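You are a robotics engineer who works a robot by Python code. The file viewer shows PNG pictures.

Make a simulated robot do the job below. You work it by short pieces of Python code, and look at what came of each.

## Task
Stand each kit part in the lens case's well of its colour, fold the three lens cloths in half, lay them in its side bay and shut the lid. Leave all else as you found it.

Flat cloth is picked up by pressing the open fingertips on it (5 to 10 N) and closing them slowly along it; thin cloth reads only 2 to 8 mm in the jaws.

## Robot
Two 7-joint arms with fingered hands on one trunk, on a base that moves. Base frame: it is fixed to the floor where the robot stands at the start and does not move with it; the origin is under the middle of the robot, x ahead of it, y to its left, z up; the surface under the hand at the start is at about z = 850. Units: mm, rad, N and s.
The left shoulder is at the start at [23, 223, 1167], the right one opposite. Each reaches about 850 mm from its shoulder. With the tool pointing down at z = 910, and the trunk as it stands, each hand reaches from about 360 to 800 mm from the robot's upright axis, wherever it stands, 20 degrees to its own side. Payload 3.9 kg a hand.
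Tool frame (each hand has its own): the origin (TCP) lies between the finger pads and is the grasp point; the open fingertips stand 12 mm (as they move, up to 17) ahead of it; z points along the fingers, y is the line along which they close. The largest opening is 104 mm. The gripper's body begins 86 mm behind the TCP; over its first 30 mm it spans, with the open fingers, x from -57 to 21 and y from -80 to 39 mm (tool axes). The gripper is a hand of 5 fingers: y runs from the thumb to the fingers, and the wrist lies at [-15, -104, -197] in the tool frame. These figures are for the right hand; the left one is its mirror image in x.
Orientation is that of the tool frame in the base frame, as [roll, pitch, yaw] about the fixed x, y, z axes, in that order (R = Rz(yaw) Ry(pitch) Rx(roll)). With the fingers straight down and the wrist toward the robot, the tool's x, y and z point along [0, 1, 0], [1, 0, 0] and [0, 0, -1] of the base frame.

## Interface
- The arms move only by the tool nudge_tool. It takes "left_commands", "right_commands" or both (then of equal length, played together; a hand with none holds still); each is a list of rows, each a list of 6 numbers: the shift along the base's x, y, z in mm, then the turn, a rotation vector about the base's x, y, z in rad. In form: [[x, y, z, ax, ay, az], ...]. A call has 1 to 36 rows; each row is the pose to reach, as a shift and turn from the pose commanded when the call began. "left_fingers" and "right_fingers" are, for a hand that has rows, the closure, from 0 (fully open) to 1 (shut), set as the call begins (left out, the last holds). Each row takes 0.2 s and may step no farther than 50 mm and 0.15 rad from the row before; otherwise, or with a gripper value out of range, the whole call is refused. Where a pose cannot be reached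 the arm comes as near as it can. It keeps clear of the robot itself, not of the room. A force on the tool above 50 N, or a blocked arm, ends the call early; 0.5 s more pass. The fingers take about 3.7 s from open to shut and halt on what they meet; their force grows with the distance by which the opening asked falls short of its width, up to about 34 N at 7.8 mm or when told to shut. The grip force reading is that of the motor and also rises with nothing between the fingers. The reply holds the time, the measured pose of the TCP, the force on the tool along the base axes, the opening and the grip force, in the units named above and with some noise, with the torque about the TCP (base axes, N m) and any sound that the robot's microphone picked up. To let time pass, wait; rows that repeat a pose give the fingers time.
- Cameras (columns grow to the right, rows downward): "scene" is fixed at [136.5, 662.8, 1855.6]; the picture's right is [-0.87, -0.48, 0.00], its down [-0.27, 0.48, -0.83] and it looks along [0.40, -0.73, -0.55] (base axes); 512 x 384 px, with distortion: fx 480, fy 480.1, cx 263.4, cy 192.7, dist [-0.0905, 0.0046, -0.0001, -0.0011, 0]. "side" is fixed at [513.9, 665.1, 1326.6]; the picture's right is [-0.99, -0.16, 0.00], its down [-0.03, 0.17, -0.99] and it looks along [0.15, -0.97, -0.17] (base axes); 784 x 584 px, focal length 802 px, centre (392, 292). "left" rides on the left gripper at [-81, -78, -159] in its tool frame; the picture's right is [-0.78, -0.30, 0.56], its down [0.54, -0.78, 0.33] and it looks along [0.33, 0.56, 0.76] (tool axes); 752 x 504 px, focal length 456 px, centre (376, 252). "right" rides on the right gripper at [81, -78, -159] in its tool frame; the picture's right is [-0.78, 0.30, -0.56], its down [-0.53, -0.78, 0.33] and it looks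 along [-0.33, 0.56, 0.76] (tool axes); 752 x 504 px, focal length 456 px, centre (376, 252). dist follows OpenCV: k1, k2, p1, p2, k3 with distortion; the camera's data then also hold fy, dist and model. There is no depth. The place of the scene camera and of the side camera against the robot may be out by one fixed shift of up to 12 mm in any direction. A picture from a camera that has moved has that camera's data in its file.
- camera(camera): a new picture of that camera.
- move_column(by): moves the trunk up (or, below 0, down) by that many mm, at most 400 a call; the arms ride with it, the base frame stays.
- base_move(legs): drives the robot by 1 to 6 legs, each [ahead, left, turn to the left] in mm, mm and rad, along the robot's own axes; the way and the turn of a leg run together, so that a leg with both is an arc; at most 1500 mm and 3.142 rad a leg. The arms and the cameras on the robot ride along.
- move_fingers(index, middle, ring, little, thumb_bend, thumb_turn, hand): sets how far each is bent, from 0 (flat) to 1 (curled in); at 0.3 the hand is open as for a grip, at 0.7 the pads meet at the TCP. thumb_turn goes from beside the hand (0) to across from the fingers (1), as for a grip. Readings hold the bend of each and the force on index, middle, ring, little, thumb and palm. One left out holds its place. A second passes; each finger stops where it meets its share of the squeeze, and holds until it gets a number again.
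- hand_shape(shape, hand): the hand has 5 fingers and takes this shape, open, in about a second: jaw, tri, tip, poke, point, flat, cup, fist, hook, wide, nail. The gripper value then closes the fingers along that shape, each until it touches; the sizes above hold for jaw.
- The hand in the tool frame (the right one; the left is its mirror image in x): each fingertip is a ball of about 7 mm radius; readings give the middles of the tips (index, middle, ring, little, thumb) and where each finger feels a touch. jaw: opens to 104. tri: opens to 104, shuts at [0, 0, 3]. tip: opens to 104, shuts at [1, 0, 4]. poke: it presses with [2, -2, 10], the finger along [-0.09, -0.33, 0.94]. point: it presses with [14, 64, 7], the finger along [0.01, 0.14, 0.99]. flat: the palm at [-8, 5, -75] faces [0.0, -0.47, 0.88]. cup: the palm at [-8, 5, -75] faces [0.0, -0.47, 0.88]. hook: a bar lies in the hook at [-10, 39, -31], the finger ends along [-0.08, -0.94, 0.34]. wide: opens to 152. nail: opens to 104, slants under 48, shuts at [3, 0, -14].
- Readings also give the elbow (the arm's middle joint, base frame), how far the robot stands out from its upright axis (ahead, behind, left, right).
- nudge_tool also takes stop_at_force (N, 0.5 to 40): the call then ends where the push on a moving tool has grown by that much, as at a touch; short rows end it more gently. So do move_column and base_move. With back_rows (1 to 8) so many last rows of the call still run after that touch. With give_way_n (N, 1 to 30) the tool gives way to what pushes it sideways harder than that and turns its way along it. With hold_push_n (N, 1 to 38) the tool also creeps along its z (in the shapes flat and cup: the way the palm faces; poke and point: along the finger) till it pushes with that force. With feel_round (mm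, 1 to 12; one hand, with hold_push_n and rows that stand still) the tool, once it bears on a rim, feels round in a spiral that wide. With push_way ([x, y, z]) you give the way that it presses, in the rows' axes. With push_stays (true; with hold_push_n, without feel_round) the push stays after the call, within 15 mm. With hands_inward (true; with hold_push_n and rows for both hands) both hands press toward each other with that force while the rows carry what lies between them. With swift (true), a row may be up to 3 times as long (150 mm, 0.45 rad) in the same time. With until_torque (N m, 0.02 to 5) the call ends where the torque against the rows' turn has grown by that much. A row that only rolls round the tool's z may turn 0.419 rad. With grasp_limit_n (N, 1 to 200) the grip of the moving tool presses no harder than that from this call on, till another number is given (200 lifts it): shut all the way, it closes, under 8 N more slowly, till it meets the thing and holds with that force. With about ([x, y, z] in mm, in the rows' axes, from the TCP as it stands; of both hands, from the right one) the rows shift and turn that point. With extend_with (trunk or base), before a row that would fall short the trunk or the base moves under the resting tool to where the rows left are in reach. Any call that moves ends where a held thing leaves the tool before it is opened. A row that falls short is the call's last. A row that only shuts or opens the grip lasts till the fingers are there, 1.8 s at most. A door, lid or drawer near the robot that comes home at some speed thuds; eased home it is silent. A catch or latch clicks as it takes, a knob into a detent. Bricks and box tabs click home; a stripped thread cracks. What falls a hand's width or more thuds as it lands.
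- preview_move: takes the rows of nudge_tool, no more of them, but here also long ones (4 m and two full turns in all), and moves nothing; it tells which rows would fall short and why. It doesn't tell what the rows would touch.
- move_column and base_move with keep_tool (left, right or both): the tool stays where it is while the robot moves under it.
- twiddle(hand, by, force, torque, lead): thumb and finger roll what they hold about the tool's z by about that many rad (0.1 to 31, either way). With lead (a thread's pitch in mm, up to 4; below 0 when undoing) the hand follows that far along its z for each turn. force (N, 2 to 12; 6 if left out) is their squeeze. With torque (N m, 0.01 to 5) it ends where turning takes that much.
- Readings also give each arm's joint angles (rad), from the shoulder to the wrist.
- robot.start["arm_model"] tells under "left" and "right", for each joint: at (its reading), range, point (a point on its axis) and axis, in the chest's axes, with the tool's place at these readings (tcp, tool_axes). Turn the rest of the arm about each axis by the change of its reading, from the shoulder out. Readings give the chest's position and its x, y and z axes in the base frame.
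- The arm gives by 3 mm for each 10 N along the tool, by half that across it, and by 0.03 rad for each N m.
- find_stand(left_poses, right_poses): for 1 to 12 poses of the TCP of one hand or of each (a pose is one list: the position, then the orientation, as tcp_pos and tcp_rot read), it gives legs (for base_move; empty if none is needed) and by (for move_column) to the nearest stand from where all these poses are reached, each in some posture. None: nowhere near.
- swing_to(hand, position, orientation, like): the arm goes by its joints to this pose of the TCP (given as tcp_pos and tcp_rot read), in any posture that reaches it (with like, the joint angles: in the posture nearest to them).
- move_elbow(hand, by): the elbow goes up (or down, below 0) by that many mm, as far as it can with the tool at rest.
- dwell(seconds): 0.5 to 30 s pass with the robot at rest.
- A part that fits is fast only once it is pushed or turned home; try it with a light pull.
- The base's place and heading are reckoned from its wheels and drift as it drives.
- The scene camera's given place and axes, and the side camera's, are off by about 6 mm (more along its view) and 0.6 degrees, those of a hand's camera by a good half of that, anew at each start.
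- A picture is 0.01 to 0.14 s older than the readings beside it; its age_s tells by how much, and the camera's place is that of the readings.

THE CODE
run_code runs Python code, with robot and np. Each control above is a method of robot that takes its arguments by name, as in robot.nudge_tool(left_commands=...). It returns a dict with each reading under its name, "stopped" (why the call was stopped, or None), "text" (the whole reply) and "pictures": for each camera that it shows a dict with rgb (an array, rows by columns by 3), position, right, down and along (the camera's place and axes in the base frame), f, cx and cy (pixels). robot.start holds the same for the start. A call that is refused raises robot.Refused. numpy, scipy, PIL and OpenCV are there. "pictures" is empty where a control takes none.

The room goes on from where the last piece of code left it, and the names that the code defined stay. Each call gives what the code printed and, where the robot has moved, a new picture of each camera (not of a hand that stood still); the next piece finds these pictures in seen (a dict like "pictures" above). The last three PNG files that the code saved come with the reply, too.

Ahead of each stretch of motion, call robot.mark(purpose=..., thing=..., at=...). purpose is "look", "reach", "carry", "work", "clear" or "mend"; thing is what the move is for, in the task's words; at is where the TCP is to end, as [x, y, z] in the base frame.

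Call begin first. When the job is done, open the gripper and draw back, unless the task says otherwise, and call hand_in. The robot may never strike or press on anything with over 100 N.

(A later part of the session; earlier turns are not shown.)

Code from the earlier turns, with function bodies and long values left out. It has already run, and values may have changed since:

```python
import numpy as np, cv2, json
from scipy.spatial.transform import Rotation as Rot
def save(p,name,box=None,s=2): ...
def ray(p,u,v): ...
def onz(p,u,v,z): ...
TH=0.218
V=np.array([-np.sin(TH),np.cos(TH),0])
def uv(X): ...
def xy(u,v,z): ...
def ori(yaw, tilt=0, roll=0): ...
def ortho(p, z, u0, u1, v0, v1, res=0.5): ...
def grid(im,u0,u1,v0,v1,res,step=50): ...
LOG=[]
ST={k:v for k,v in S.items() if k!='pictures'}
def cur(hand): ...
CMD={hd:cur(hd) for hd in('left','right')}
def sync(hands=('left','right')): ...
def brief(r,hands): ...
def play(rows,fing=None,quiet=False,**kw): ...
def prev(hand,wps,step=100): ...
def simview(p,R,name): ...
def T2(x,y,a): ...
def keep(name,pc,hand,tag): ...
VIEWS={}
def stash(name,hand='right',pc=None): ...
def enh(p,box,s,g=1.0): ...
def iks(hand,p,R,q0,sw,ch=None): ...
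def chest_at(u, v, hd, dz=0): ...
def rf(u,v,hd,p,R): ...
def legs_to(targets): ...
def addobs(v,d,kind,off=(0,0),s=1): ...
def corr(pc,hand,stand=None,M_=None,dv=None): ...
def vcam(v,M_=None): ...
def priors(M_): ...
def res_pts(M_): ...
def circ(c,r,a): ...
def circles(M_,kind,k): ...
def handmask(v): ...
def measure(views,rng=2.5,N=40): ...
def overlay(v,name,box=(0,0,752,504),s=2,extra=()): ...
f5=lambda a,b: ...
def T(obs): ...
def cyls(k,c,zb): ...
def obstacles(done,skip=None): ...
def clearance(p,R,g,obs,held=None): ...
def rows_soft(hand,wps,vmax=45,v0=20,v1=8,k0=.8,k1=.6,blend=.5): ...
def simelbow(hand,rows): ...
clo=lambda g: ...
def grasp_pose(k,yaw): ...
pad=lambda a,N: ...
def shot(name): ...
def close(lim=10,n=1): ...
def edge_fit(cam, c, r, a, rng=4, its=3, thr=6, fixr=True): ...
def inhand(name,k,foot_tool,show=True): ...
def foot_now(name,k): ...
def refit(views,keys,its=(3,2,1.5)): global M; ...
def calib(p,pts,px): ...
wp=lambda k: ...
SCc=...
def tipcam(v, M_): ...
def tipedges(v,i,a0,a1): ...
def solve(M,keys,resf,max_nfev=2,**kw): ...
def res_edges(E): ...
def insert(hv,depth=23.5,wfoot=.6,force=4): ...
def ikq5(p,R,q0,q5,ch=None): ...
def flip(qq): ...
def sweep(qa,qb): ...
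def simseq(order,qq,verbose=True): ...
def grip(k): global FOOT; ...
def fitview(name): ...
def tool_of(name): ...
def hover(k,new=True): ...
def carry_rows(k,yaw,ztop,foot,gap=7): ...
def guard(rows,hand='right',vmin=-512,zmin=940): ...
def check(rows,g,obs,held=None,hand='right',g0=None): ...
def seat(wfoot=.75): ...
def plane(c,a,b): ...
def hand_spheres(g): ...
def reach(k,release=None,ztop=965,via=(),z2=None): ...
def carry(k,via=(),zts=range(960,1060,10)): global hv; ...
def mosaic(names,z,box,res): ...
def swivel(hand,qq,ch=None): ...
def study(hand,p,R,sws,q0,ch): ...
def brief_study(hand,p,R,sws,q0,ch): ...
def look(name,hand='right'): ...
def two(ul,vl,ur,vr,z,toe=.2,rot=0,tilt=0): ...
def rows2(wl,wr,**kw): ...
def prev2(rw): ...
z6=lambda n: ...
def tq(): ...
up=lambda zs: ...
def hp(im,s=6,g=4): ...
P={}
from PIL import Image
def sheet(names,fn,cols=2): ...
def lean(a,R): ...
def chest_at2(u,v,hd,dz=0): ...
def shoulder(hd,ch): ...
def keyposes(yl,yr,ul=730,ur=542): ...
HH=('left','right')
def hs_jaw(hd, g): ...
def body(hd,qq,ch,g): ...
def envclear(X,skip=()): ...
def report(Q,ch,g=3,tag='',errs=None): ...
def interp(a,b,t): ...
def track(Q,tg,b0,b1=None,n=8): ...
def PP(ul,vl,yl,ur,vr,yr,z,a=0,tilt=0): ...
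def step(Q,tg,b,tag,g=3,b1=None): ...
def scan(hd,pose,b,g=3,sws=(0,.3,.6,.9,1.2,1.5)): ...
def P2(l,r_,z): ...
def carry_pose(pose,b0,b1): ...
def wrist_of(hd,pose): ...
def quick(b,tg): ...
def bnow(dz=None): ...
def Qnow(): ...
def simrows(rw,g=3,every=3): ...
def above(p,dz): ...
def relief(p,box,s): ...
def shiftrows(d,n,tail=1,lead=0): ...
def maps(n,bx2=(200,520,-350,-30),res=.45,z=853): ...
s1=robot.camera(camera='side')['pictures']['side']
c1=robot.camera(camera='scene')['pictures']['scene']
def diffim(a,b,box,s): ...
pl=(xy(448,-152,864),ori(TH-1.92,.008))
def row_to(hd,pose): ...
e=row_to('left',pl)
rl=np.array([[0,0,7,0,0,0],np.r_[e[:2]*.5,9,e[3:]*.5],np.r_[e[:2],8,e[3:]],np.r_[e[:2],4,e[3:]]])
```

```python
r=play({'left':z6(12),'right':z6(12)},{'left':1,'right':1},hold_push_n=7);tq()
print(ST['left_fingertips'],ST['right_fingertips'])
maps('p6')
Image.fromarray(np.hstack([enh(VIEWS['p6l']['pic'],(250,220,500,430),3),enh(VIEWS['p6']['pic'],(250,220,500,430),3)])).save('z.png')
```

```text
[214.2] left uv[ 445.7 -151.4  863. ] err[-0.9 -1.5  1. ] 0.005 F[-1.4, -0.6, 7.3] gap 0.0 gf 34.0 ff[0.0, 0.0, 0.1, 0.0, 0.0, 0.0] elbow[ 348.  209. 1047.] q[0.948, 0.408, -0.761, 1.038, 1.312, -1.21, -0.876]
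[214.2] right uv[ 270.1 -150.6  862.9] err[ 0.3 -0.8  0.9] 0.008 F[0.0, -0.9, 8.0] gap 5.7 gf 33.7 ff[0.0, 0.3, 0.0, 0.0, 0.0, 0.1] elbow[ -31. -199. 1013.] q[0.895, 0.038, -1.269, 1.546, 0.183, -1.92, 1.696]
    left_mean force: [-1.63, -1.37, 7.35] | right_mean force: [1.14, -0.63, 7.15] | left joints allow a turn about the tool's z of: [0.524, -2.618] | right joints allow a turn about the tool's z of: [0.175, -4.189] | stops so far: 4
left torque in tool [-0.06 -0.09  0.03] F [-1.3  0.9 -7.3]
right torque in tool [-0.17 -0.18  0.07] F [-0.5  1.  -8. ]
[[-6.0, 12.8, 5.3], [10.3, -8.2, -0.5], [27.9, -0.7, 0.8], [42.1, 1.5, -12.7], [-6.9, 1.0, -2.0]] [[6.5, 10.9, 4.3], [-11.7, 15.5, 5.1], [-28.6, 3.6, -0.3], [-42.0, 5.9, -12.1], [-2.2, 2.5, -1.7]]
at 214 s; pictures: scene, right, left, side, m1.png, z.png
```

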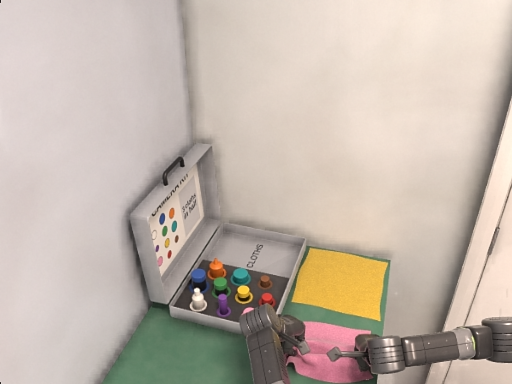

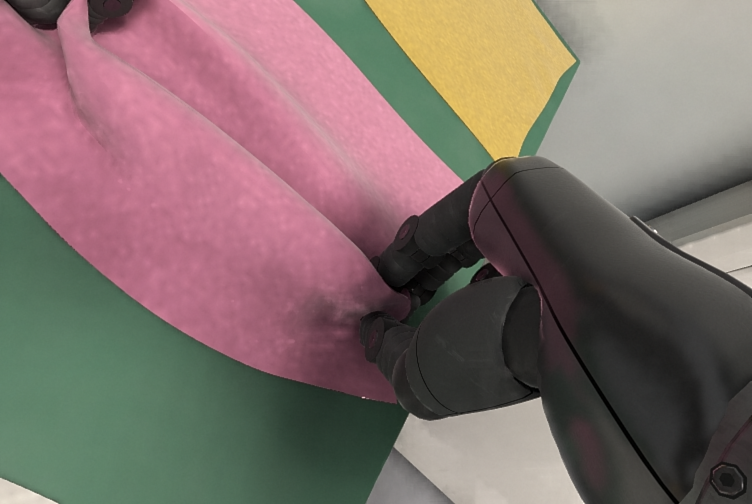

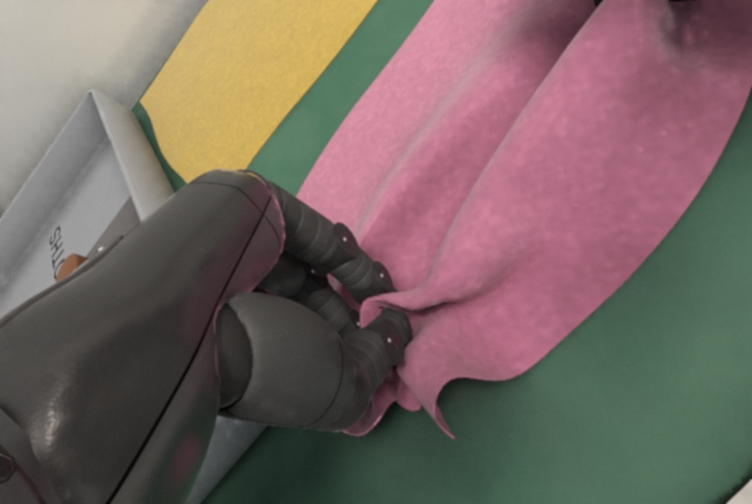

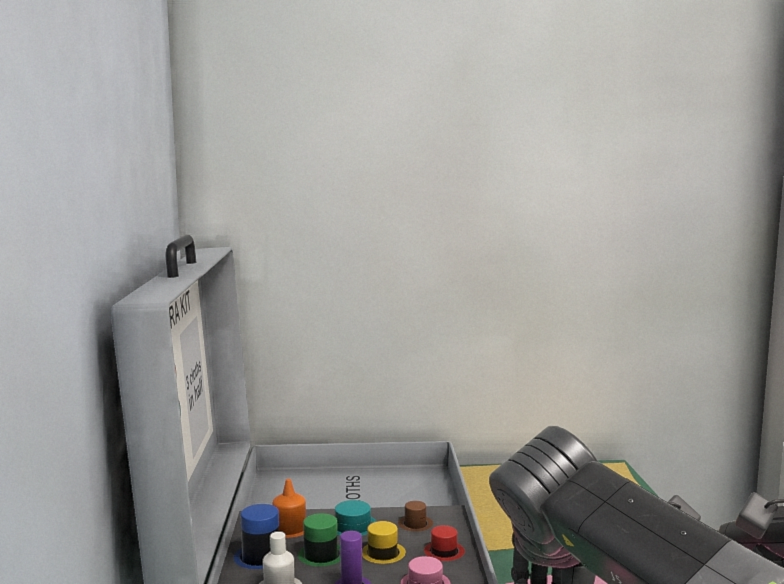

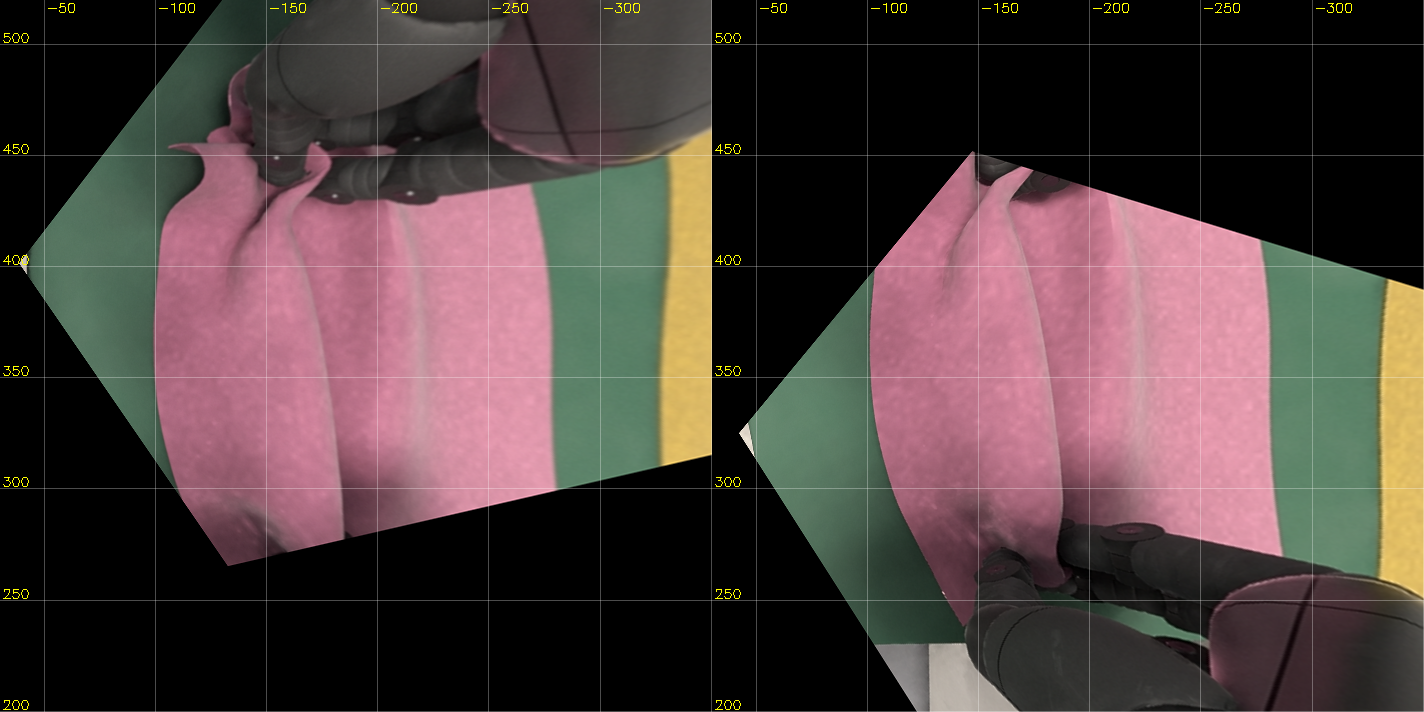

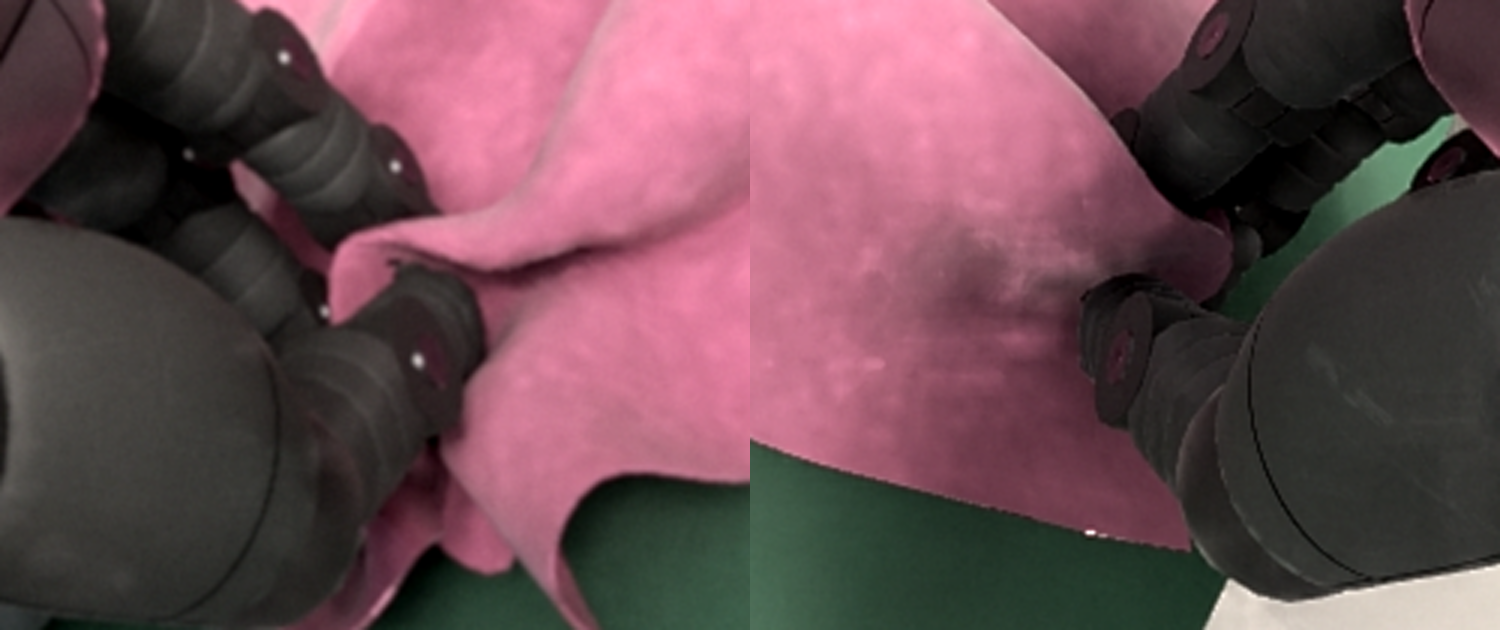

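```python
sync()
G0={hd:cur(hd) for hd in HH}
def moved(hd,du,dv,dz,a=0,yaw=0,base=None):
    p,R=(base or CMD)[hd];return p+xy(du,dv,dz),lean(a,Rot.from_euler('z',yaw).as_matrix()@R)
rw=rows2([moved('left',0,0,20),moved('left',6,-25,75,.2)],[moved('right',0,0,20),moved('right',0,-25,75,.2)],vmax=20,v0=7,v1=10)
simrows(rw,3,10)
robot.mark(purpose='carry',thing='pink lens cloth',at=xy(733,-440,885).tolist())
r=play(rw);print(ST['left_fingertips'],ST['right_fingertips'])
```

```text
row5 self 11 (36,36)
      l [ 0.97  0.43 -0.67  1.14  1.39 -1.18 -0.89] sw0.79 el [ 356.  216. 1056.] hand 45near#8 arm 130table#4 err 0
      r [ 1.27  0.06 -1.57  1.62  0.49 -2.01  1.92] sw1.36 el [   4. -241. 1116.] hand 220near#0 arm 184cab#4 err 0
every row is in reach
left fingertips at the last pose, as now bent (base frame): [[473.0, -84.0, 931.0], [491.0, -65.0, 934.0], [508.0, -74.0, 934.0], [521.0, -76.0, 948.0], [473.0, -71.0, 935.0]]
right fingertips at the last pose, as now bent (base frame): [[312.0, -119.0, 933.0], [299.0, -131.0, 934.0], [279.0, -127.0, 937.0], [267.0, -133.0, 950.0], [301.0, -113.0, 937.0]]
[215.7] left uv[ 454.  -174.2  933.2] err[ 1.7  2.6 -4.8] 0.009 F[-1.1, 0.0, 0.0] gap 0.0 gf 34.2 ff[0.0, 0.1, 0.0, 0.0, 0.1, 0.0] elbow[ 355.  217. 1055.] q[0.963, 0.44, -0.667, 1.145, 1.382, -1.18, -0.888]
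[215.7] right uv[ 270.4 -174.5  934.3] err[-0.   1.1 -3.6] 0.009 F[1.1, 0.2, -0.1] gap 5.4 gf 34.3 ff[0.0, 0.0, 0.0, 0.0, 0.1, 0.1] elbow[   3. -242. 1113.] q[1.26, 0.066, -1.564, 1.625, 0.483, -2.009, 1.916]
    left joints allow a turn about the tool's z of: [0.698, -2.793] | right joints allow a turn about the tool's z of: [1.222, -4.538] | stops so far: 4
[[-6.0, 12.8, 5.3], [9.8, -8.9, -0.9], [27.9, -0.7, 0.8], [42.1, 1.5, -12.7], [-6.4, 2.5, -3.1]] [[6.5, 10.9, 4.3], [-10.7, 16.7, 6.3], [-28.6, 3.6, -0.3], [-42.0, 5.9, -12.1], [-2.2, 2.5, -1.7]]
at 216 s; pictures: scene, right, left, side
```

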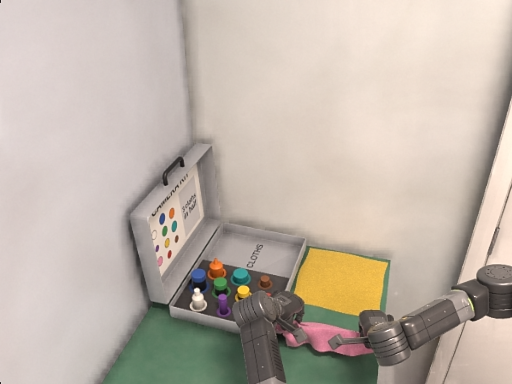

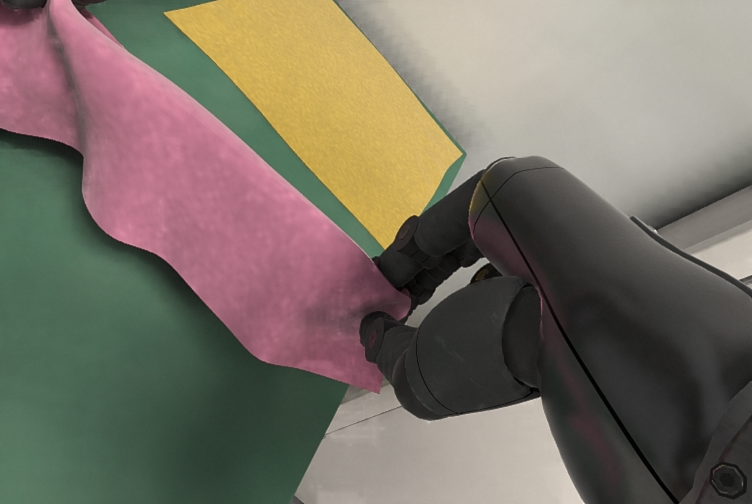

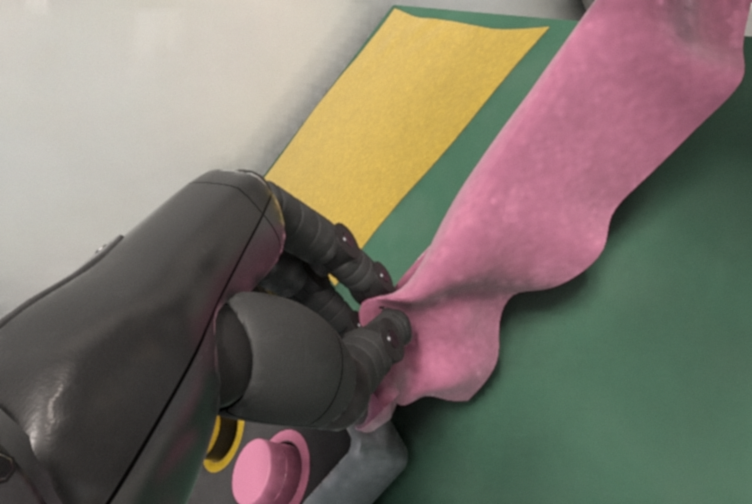

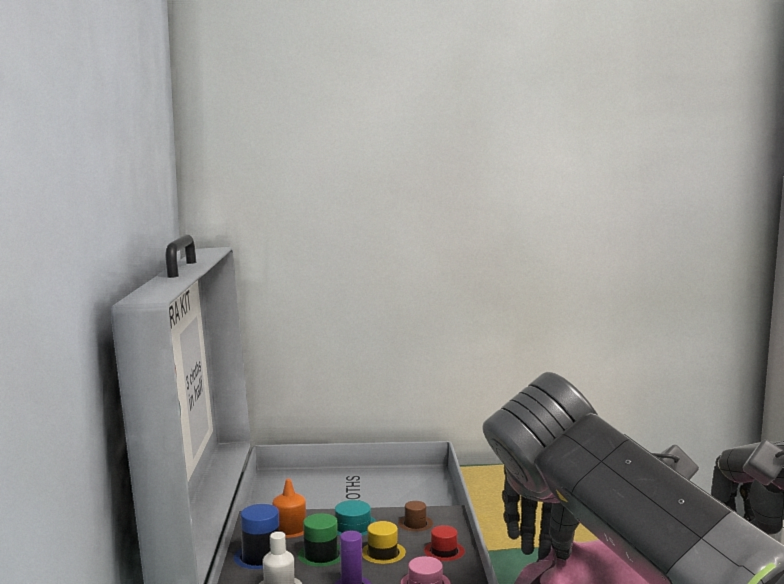

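```python
sync()
for hd in HH: print(hd,uv(CMD[hd][0]).round(),uv(CMD[hd][1].T).round(2))
tl=(xy(462,-110,1060),lean(.25,ori(TH-1.55,.1)));tr=(xy(268,-110,1060),lean(.05,ori(TH-.85,.3)))
rw=rows2([tl],[tr],vmax=30,v0=15,v1=12)
simrows(rw,3,2)
```

```text
left [ 454. -174.  933.] [[ 0.94 -0.33  0.06]
 [-0.34 -0.92  0.19]
 [-0.01 -0.2  -0.98]]
right [ 270. -175.  934.] [[ 0.97  0.25 -0.05]
 [ 0.26 -0.94  0.21]
 [ 0.   -0.21 -0.98]]
row1 self 19 (36,36)
      l [ 0.95  0.48 -0.65  1.22  1.37 -1.17 -0.81] sw0.79 el [ 361.  230. 1053.] hand 52near#8 arm 127table#4 err 0
      r [ 1.3   0.07 -1.58  1.68  0.5  -2.01  1.91] sw1.38 el [   6. -246. 1124.] hand 222near#0 arm 179cab#4 err 0
row3 self 37 (36,36)
      l [ 0.92  0.57 -0.6   1.4   1.34 -1.16 -0.61] sw0.80 el [ 368.  261. 1054.] hand 92near#8 arm 131table#4 err 0
      r [ 1.38  0.09 -1.58  1.82  0.53 -2.01  1.86] sw1.43 el [   8. -253. 1151.] hand 235near#0 arm 172cab#4 err 0
row5 self 57 (36,36)
      l [ 0.89  0.65 -0.54  1.55  1.31 -1.15 -0.41] sw0.81 el [ 373.  287. 1059.] hand 135near#4 arm 141table#4 err 0
      r [ 1.46  0.09 -1.55  1.94  0.54 -2.    1.79] sw1.47 el [   9. -258. 1176.] hand 257near#0 arm 167cab#4 err 0
row7 self 71 (36,36)
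      l [ 0.89  0.69 -0.5   1.64  1.28 -1.15 -0.28] sw0.81 el [ 375.  303. 1064.] hand 166near#4 arm 151table#4 err 0
      r [ 1.51  0.1  -1.52  2.    0.56 -1.98  1.73] sw1.49 el [   9. -260. 1193.] hand 275near#0 arm 165cab#4 err 0
every row is in reach
left fingertips at the last pose, as now bent (base frame): [[472.0, -22.0, 1060.0], [482.0, 4.0, 1058.0], [502.0, 0.0, 1059.0], [515.0, 5.0, 1072.0], [468.0, -10.0, 1063.0]]
right fingertips at the last pose, as now bent (base frame): [[299.0, -51.0, 1060.0], [293.0, -68.0, 1060.0], [272.0, -73.0, 1062.0], [262.0, -83.0, 1075.0], [285.0, -51.0, 1063.0]]
at 216 s; pictures: scene, side
```

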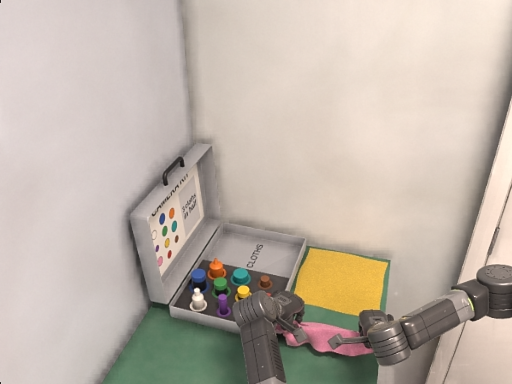

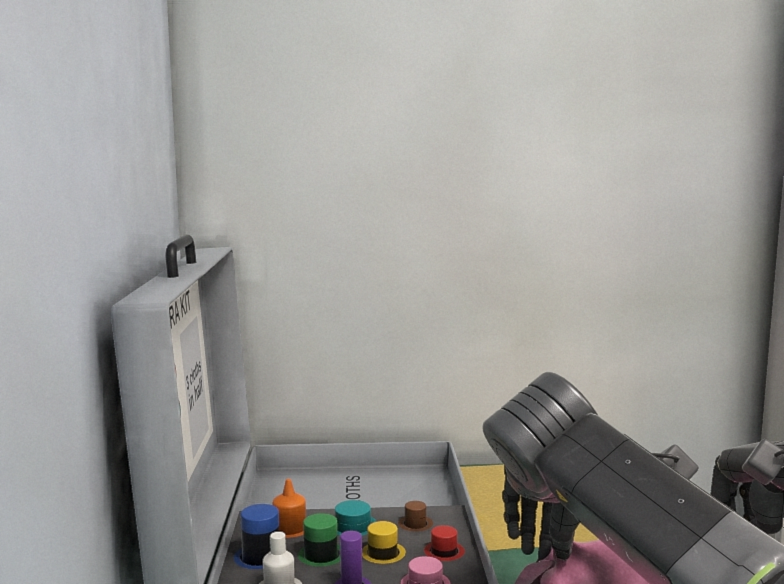

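```python
tl=(xy(456,-100,1065),lean(.25,ori(TH-1.55,.1)));tr=(xy(271,-100,1065),lean(.05,ori(TH-.9,.3)))
rw=rows2([tl],[tr],vmax=30,v0=15,v1=10)
robot.mark(purpose='mend',thing='pink lens cloth (let the pleat fall out)',at=tl[0].tolist())
r=play(rw)
look('p7','right');look('p7l','left')
save(robot.camera(camera='side')['pictures']['side'],'s.png',(484,334,784,584),3)
```

```text
[218.2] left uv[ 455.6 -100.2 1064.9] err[-0.3 -0.3 -0.1] 0.005 F[-1.1, -0.3, -0.1] gap 0.0 gf 33.8 ff[0.0, 0.1, 0.0, 0.1, 0.1, 0.0] elbow[ 374.  312. 1067.] q[0.88, 0.728, -0.494, 1.695, 1.292, -1.154, -0.244]
[218.2] right uv[ 270.9  -99.8 1065.1] err[-0.1  0.2  0.1] 0.008 F[1.2, -0.3, -0.2] gap 5.4 gf 33.9 ff[0.0, 0.1, 0.0, 0.1, 0.0, 0.0] elbow[  20. -242. 1270.] q[1.758, 0.028, -1.703, 1.958, 0.813, -1.874, 1.976]
    left joints allow a turn about the tool's z of: [2.618, -2.967] | right joints allow a turn about the tool's z of: [1.047, -4.538] | stops so far: 4
at 218 s; pictures: scene, right, left, side, s.png
```

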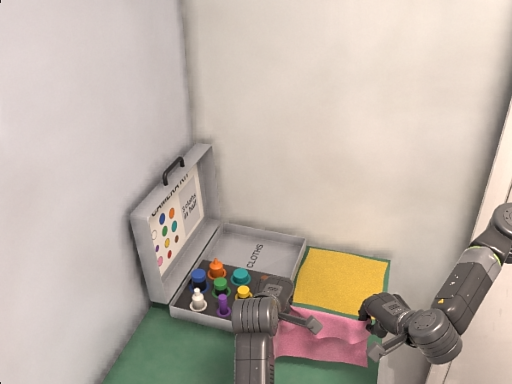

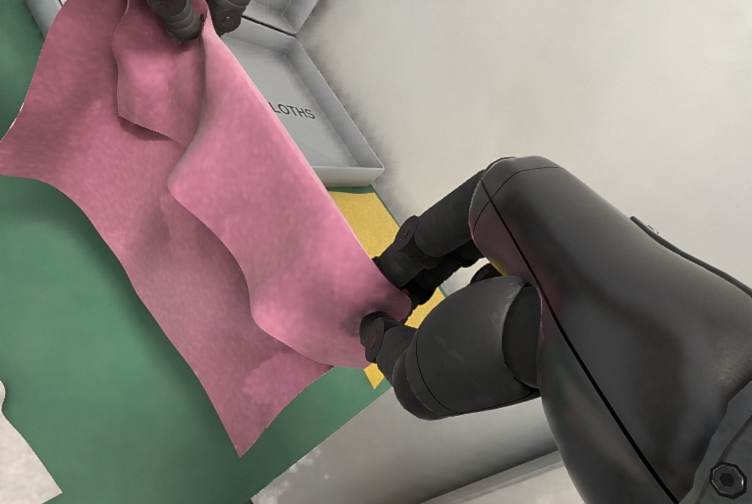

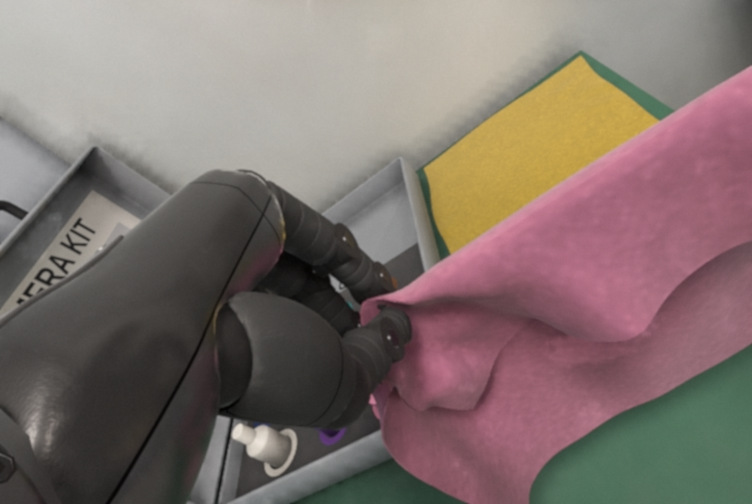

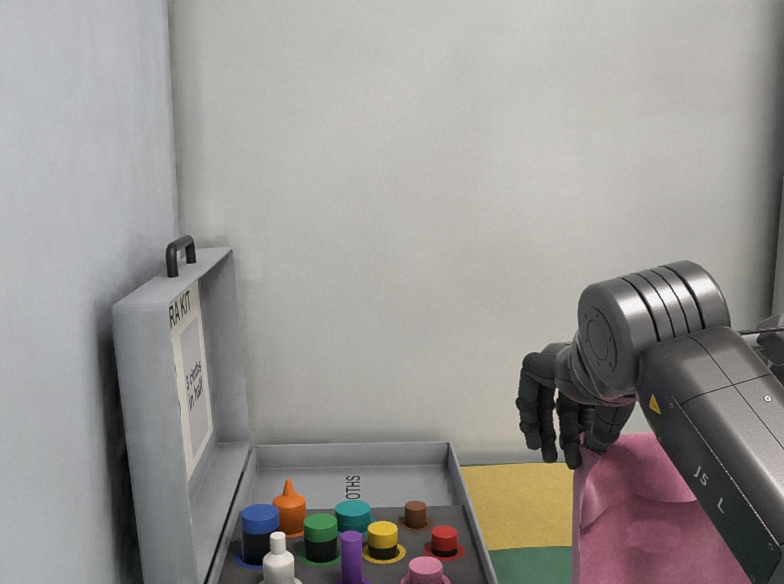

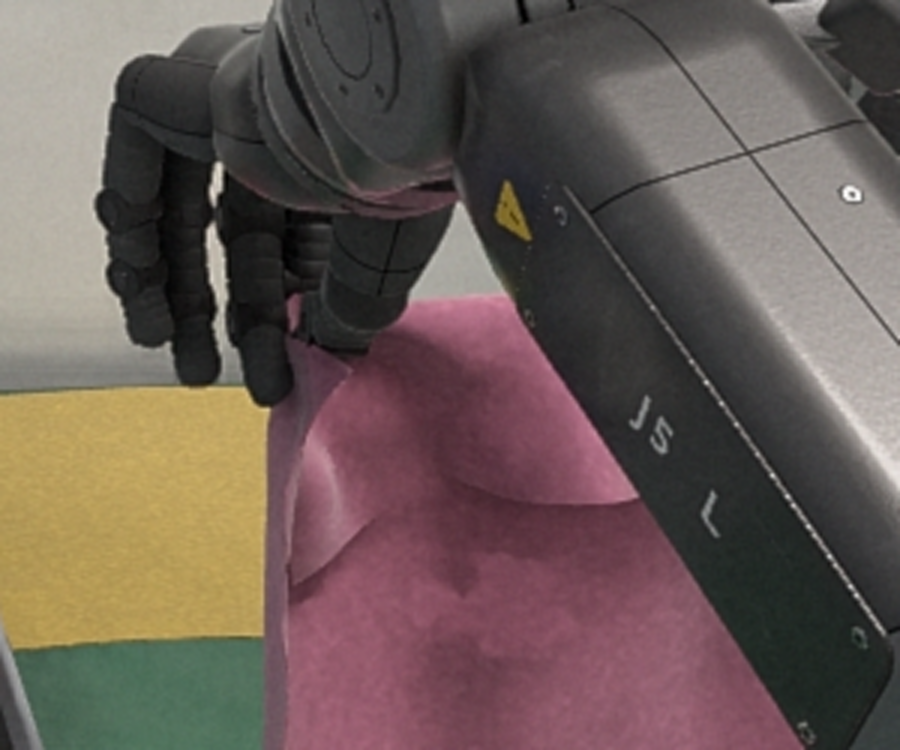

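```python
sc=robot.camera(camera='scene')['pictures']['scene'];save(sc,'s.png',(250,280,410,384),7)
cr,cl=vcam('p7'),vcam('p7l')
print(SCc.keys())
print('near bottom',T([(cr,241,457),(SCc,367,366)]))
print('flap dip',T([(cr,168,187),(cl,638,341)]),'flap far',T([(cr,119,116),(cl,476,408)]))
for nm,c_,px in(('nb',cr,(241,457)),('fb',cr,(0,175)),('flapnear',cr,(255,323))):
    o_,d_=ray(c_,*px);print(nm,[uv(o_+d_*((z_-o_[2])/d_[2])).round() for z_ in(860,880,900,1000)])
```

```text
dict_keys(['position', 'right', 'down', 'along', 'f', 'cx', 'cy', 'fy', 'dist', 'model', 'age_s', 'rgb'])
near bottom (array([ 255.1, -125.9,  905.8]), [1.5, 1.5])
flap dip (array([ 375.1,  -71.9, 1032. ]), [1.9, 1.9]) flap far (array([453.5, -96.2, 996.7]), [1.1, 1.1])
nb [array([ 256., -156.,  860.]), array([ 256., -143.,  880.]), array([ 257., -130.,  900.]), array([ 257.,  -66., 1000.])]
fb [array([522., -88., 860.]), array([506., -79., 880.]), array([490., -71., 900.]), array([ 408.,  -28., 1000.])]
flapnear [array([ 350., -228.,  860.]), array([ 344., -211.,  880.]), array([ 338., -194.,  900.]), array([ 310., -107., 1000.])]
at 219 s; pictures: s.png
```

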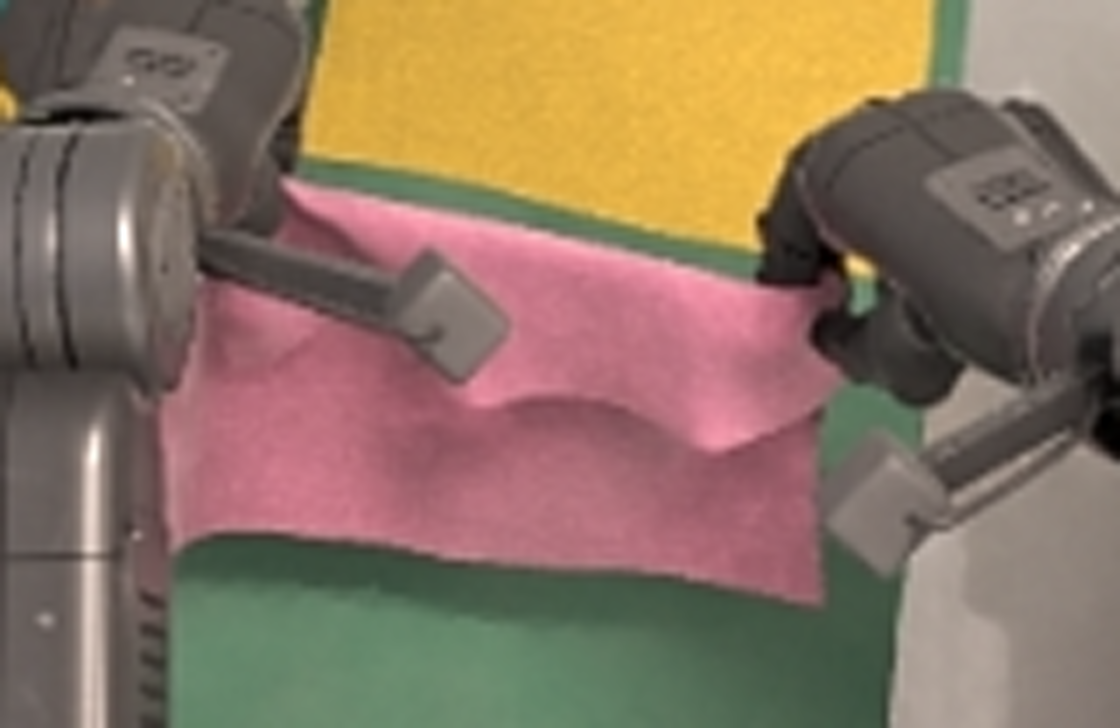

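```python
sync()
wl=[(xy(450,-300,1045),lean(.35,ori(TH-1.5,.1)),25),(xy(449,-275,1005),lean(.3,ori(TH-1.55,.05))),(xy(448,-200,965),lean(.15,ori(TH-1.7))),(xy(447,-140,918),lean(.05,ori(TH-1.85)),15),(xy(447,-150,876),ori(TH-1.88))]
wr=[(xy(265,-300,1045),lean(.1,ori(TH-.95,.25)),25),(xy(264,-275,1005),lean(.1,ori(TH-1.0,.2))),(xy(263,-200,965),lean(.05,ori(TH-1.1,.1))),(xy(263,-140,918),ori(TH-1.2,.03),15),(xy(263,-150,876),ori(TH-1.25))]
def rows_sync(wl,wr,steps):
    # both hands pass their waypoints together; steps = rows for each leg
    out={}
    for hd,w in(('left',wl),('right',wr)):
        K=np.array([np.zeros(6)]+[row_to(hd,p[:2]) for p in w]);t=np.r_[0,np.cumsum(steps)]
        from scipy.interpolate import PchipInterpolator as PI
        tt=np.r_[-1e-3-.5,t,t[-1]+.5];out[hd]=PI(tt,np.vstack([K[0],K,K[-1]]))(np.arange(1,t[-1]+1))
    for hd in out:
        d=np.diff(np.vstack([np.zeros(6),out[hd]]),axis=0);print(hd,'max step',np.linalg.norm(d[:,:3],axis=1).max().round(),np.linalg.norm(d[:,3:],axis=1).max().round(3))
    return out
rw=rows_sync(wl,wr,[7,3,4,4,4]);simrows(rw,3,3)
```

```text
left max step 43.0 0.069
right max step 43.0 0.049
row1 self 54 (36,36)
      l [ 0.9   0.7  -0.51  1.67  1.27 -1.15 -0.24] sw0.82 el [ 377.  303. 1065.] hand 171near#4 arm 152table#4 err 0
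      r [ 1.76  0.06 -1.71  1.96  0.8  -1.85  1.96] sw1.79 el [  15. -248. 1271.] hand 276near#0 arm 177cab#4 err 0
row4 self 46 (36,36)
      l [ 1.02  0.43 -0.62  1.38  1.12 -1.03 -0.25] sw0.74 el [ 365.  211. 1069.] hand 155near#16 arm 143table#4 err 0
      r [ 1.76  0.32 -1.78  1.95  0.72 -1.63  1.81] sw1.80 el [ -51. -303. 1270.] hand 268near#0 arm 122cab#4 err 0
row7 self 38 (36,36)
      l [ 1.11  0.24 -0.66  1.08  1.08 -0.89 -0.34] sw0.68 el [ 343.  145. 1083.] hand 143near#16 arm 157table#4 err 0
      r [ 1.75  0.46 -1.83  1.85  0.68 -1.47  1.7 ] sw1.80 el [ -89. -323. 1262.] hand 258rwall#14 arm 102cab#4 err 0
row10 self 32 (36,36)
      l [ 1.07  0.27 -0.68  1.1   1.11 -0.95 -0.4 ] sw0.71 el [ 345.  159. 1073.] hand 106near#8 arm 147table#4 err 0
      r [ 1.68  0.38 -1.84  1.83  0.68 -1.54  1.79] sw1.79 el [ -66. -315. 1241.] hand 244near#0 arm 110cab#4 err 0
row13 self 25 (36,36)
      l [ 1.05  0.37 -0.71  1.18  1.18 -1.12 -0.48] sw0.78 el [ 357.  188. 1070.] hand 77near#8 arm 144table#4 err 0
      r [ 1.61  0.27 -1.8   1.81  0.76 -1.64  1.91] sw1.74 el [ -34. -296. 1220.] hand 234near#0 arm 129cab#4 err 0
row16 self 20 (36,36)
      l [ 0.99  0.47 -0.72  1.25  1.26 -1.22 -0.61] sw0.84 el [ 364.  224. 1060.] hand 47near#8 arm 134table#4 err 0
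      r [ 1.52  0.15 -1.77  1.76  0.82 -1.71  2.04] sw1.67 el [  -4. -271. 1192.] hand 226near#1 arm 154cab#4 err 0
row19 self 17 (36,36)
      l [ 0.95  0.48 -0.74  1.21  1.29 -1.24 -0.72] sw0.87 el [ 361.  230. 1052.] hand 23near#12 arm 126table#4 err 0
      r [ 1.44  0.1  -1.78  1.69  0.83 -1.71  2.11] sw1.63 el [   6. -258. 1166.] hand 219near#2 arm 167cab#4 err 0
row22 self 14 (36,36)
      l [ 0.96  0.42 -0.77  1.1   1.28 -1.22 -0.79] sw0.86 el [ 354.  213. 1049.] hand 11near#12 arm 123table#4 err 0
      r [ 1.39  0.11 -1.81  1.64  0.8  -1.66  2.12] sw1.62 el [   3. -257. 1150.] hand 215near#2 arm 168cab#4 err 0
every row is in reach
left fingertips at the last pose, as now bent (base frame): [[462.0, -62.0, 872.0], [480.0, -40.0, 877.0], [497.0, -51.0, 875.0], [510.0, -55.0, 888.0], [462.0, -50.0, 879.0]]
right fingertips at the last pose, as now bent (base frame): [[300.0, -95.0, 872.0], [288.0, -108.0, 870.0], [267.0, -107.0, 876.0], [256.0, -116.0, 888.0], [289.0, -92.0, 878.0]]
at 219 s; pictures: scene, side
```

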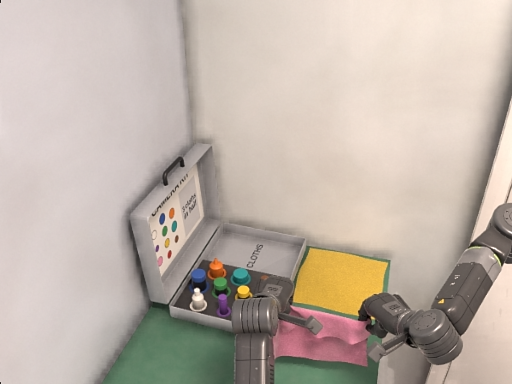

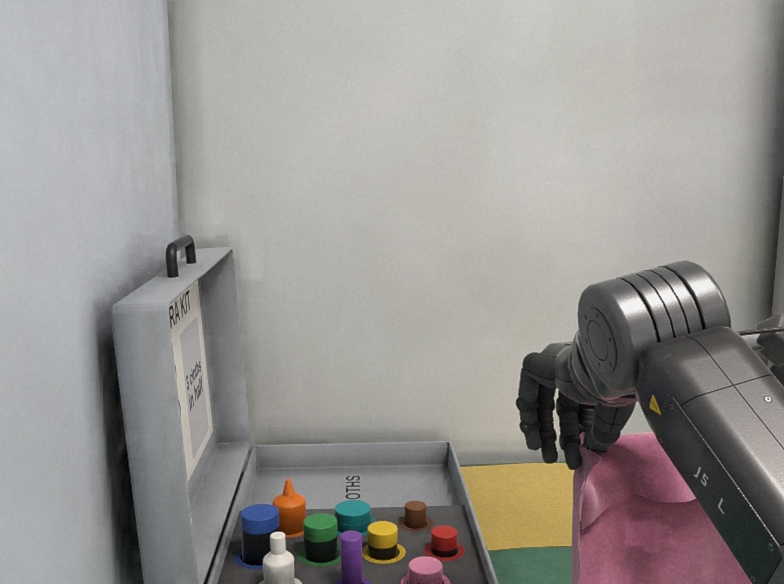

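```python
rw=rows_sync(wl[:4],wr[:4],[7,3,4,5])
robot.mark(purpose='mend',thing='pink lens cloth (lay it flat for a centred pinch)',at=wl[-1][0].tolist())
r=play(rw)
maps('p8')
```

```text
left max step 43.0 0.07
right max step 43.0 0.049
[224.3] left uv[ 447.4 -139.2  918.6] err[0.2 0.9 0.6] 0.004 F[-0.5, -0.5, -0.2] gap 0.0 gf 34.3 ff[0.1, 0.0, 0.0, 0.0, 0.0, 0.1] elbow[ 361.  236. 1053.] q[0.944, 0.499, -0.71, 1.257, 1.29, -1.255, -0.695]
[224.3] right uv[ 263.4 -140.   917.5] err[ 0.3  0.1 -0.5] 0.009 F[0.5, 0.4, -0.2] gap 5.1 gf 33.6 ff[0.1, 0.0, 0.0, 0.1, 0.0, 0.0] elbow[   4. -261. 1171.] q[1.457, 0.105, -1.765, 1.723, 0.824, -1.728, 2.105]
    left joints allow a turn about the tool's z of: [0.873, -2.443] | right joints allow a turn about the tool's z of: [1.222, -1.571] | stops so far: 4
at 224 s; pictures: scene, right, left, side, m1.png
```

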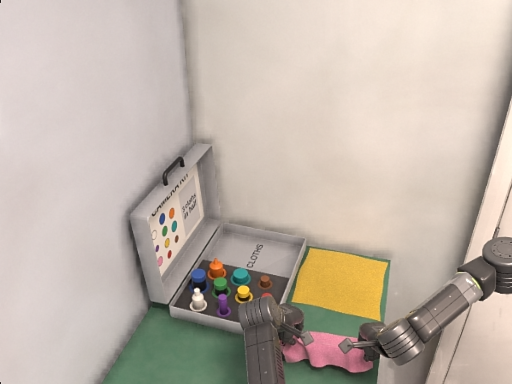

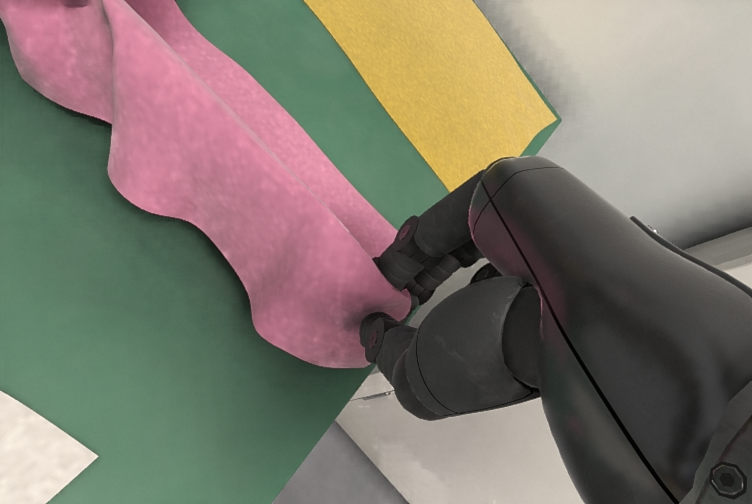

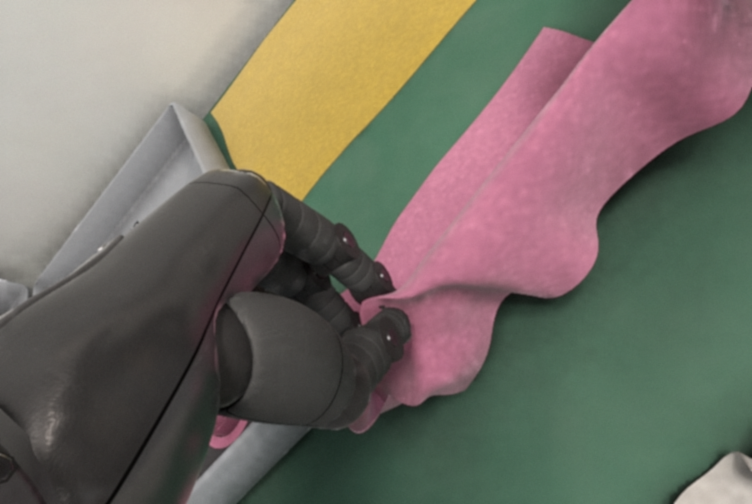

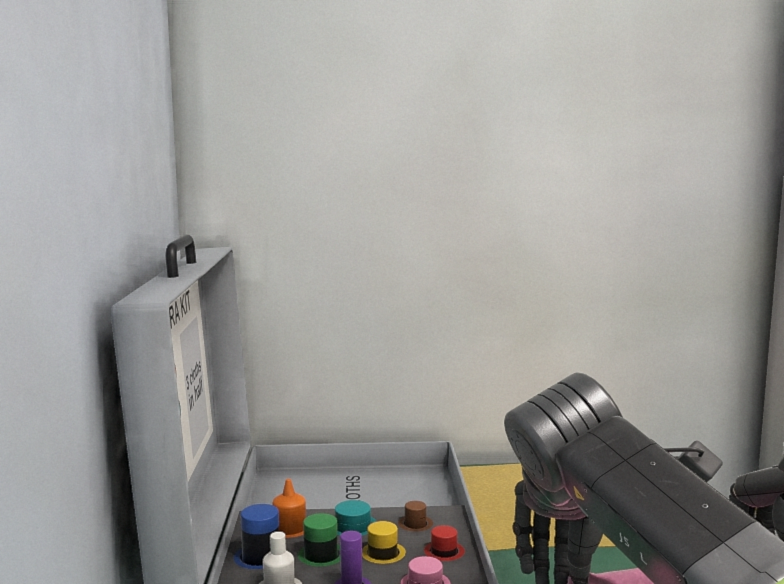

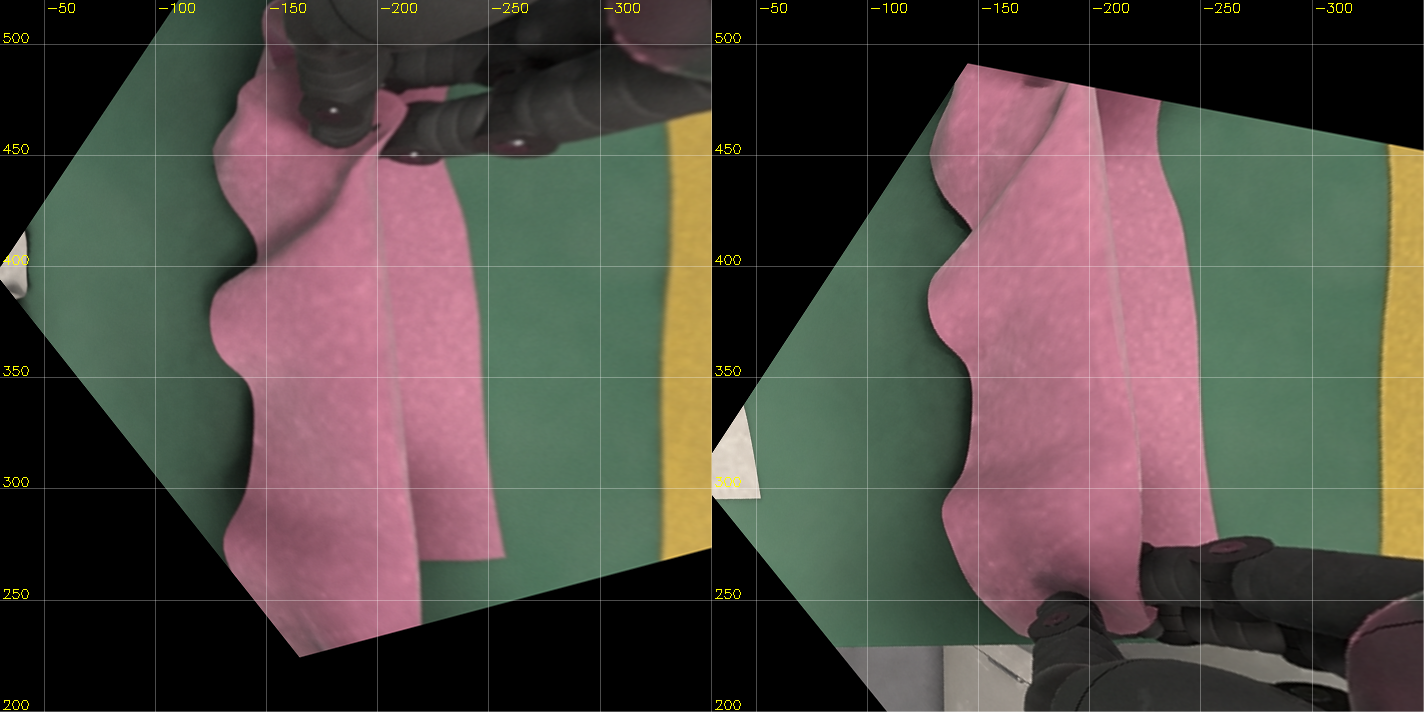

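```python
sync()
wl=[(xy(440,-115,897),lean(.15,ori(TH-1.85))),(xy(436,-92,878),lean(.25,ori(TH-1.85)))]
wr=[(xy(256,-115,897),lean(.12,ori(TH-1.2))),(xy(252,-94,878),lean(.22,ori(TH-1.2)))]
rw=rows_sync(wl,wr,[3,3]);simrows(rw,3,9)
r=play(rw)
look('p9','right');look('p9l','left')
r=play({'left':np.vstack([z6(3),up([4,10,18,26,32])]),'right':np.vstack([z6(3),up([4,10,18,26,32])])},{'left':clo(45),'right':clo(45)})
maps('p10',(200,520,-300,20))
```

```text
left max step 14.0 0.041
right max step 14.0 0.041
row6 self 17 (36,36)
      l [ 0.65  0.64 -0.58  1.46  1.41 -1.04 -0.85] sw0.89 el [ 340.  317. 1010.] hand 62near#13 arm 107table#4 err 0
      r [ 1.38 -0.1  -1.91  1.65  0.73 -1.89  2.24] sw1.65 el [  46. -205. 1143.] hand 234near#2 arm 174table#0 err 0
every row is in reach
left fingertips at the last pose, as now bent (base frame): [[439.0, -9.0, 876.0], [456.0, 14.0, 878.0], [473.0, 4.0, 879.0], [486.0, 3.0, 893.0], [438.0, 3.0, 880.0]]
right fingertips at the last pose, as now bent (base frame): [[278.0, -43.0, 876.0], [266.0, -57.0, 877.0], [245.0, -55.0, 882.0], [234.0, -62.0, 895.0], [264.0, -39.0, 881.0]]
[226.5] left uv[435.3 -92.1 878. ] err[-0.7 -0.3  0. ] 0.003 F[0.0, -0.7, 0.0] gap 0.0 gf 33.7 ff[0.0, 0.1, 0.0, 0.1, 0.0, 0.0] elbow[ 336.  317. 1011.] q[0.648, 0.646, -0.576, 1.466, 1.407, -1.037, -0.852]
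[226.5] right uv[252.4 -93.8 878.3] err[0.3 0.3 0.3] 0.003 F[0.5, 0.1, -0.1] gap 3.0 gf 34.3 ff[0.1, 0.1, 0.1, 0.0, 0.0, 0.1] elbow[  37. -206. 1126.] q[1.316, -0.089, -1.854, 1.646, 0.651, -1.939, 2.178]
    left joints allow a turn about the tool's z of: [2.269, -2.618] | right joints allow a turn about the tool's z of: [1.047, -1.92] | stops so far: 4
[229.5] left uv[436.1 -92.4 909.6] err[ 0.2 -0.4 -0.4] 0.003 F[-0.1, 0.0, -0.4] gap 45.6 gf 0.1 ff[0.0, 0.1, 0.1, 0.0, 0.0, 0.0] elbow[ 347.  318. 1025.] q[0.7, 0.677, -0.592, 1.511, 1.421, -1.066, -0.785]
[229.5] right uv[251.7 -93.6 910.5] err[-0.4  0.4  0.5] 0.005 F[0.3, 0.3, -0.2] gap 45.3 gf 0.1 ff[0.1, 0.1, 0.0, 0.0, 0.0, 0.0] elbow[  35. -212. 1132.] q[1.332, -0.072, -1.77, 1.696, 0.649, -2.012, 2.128]
    left joints allow a turn about the tool's z of: [2.443, -2.443] | right joints allow a turn about the tool's z of: [0.873, -4.712] | stops so far: 4
at 229 s; pictures: scene, right, left, side, m1.png
```

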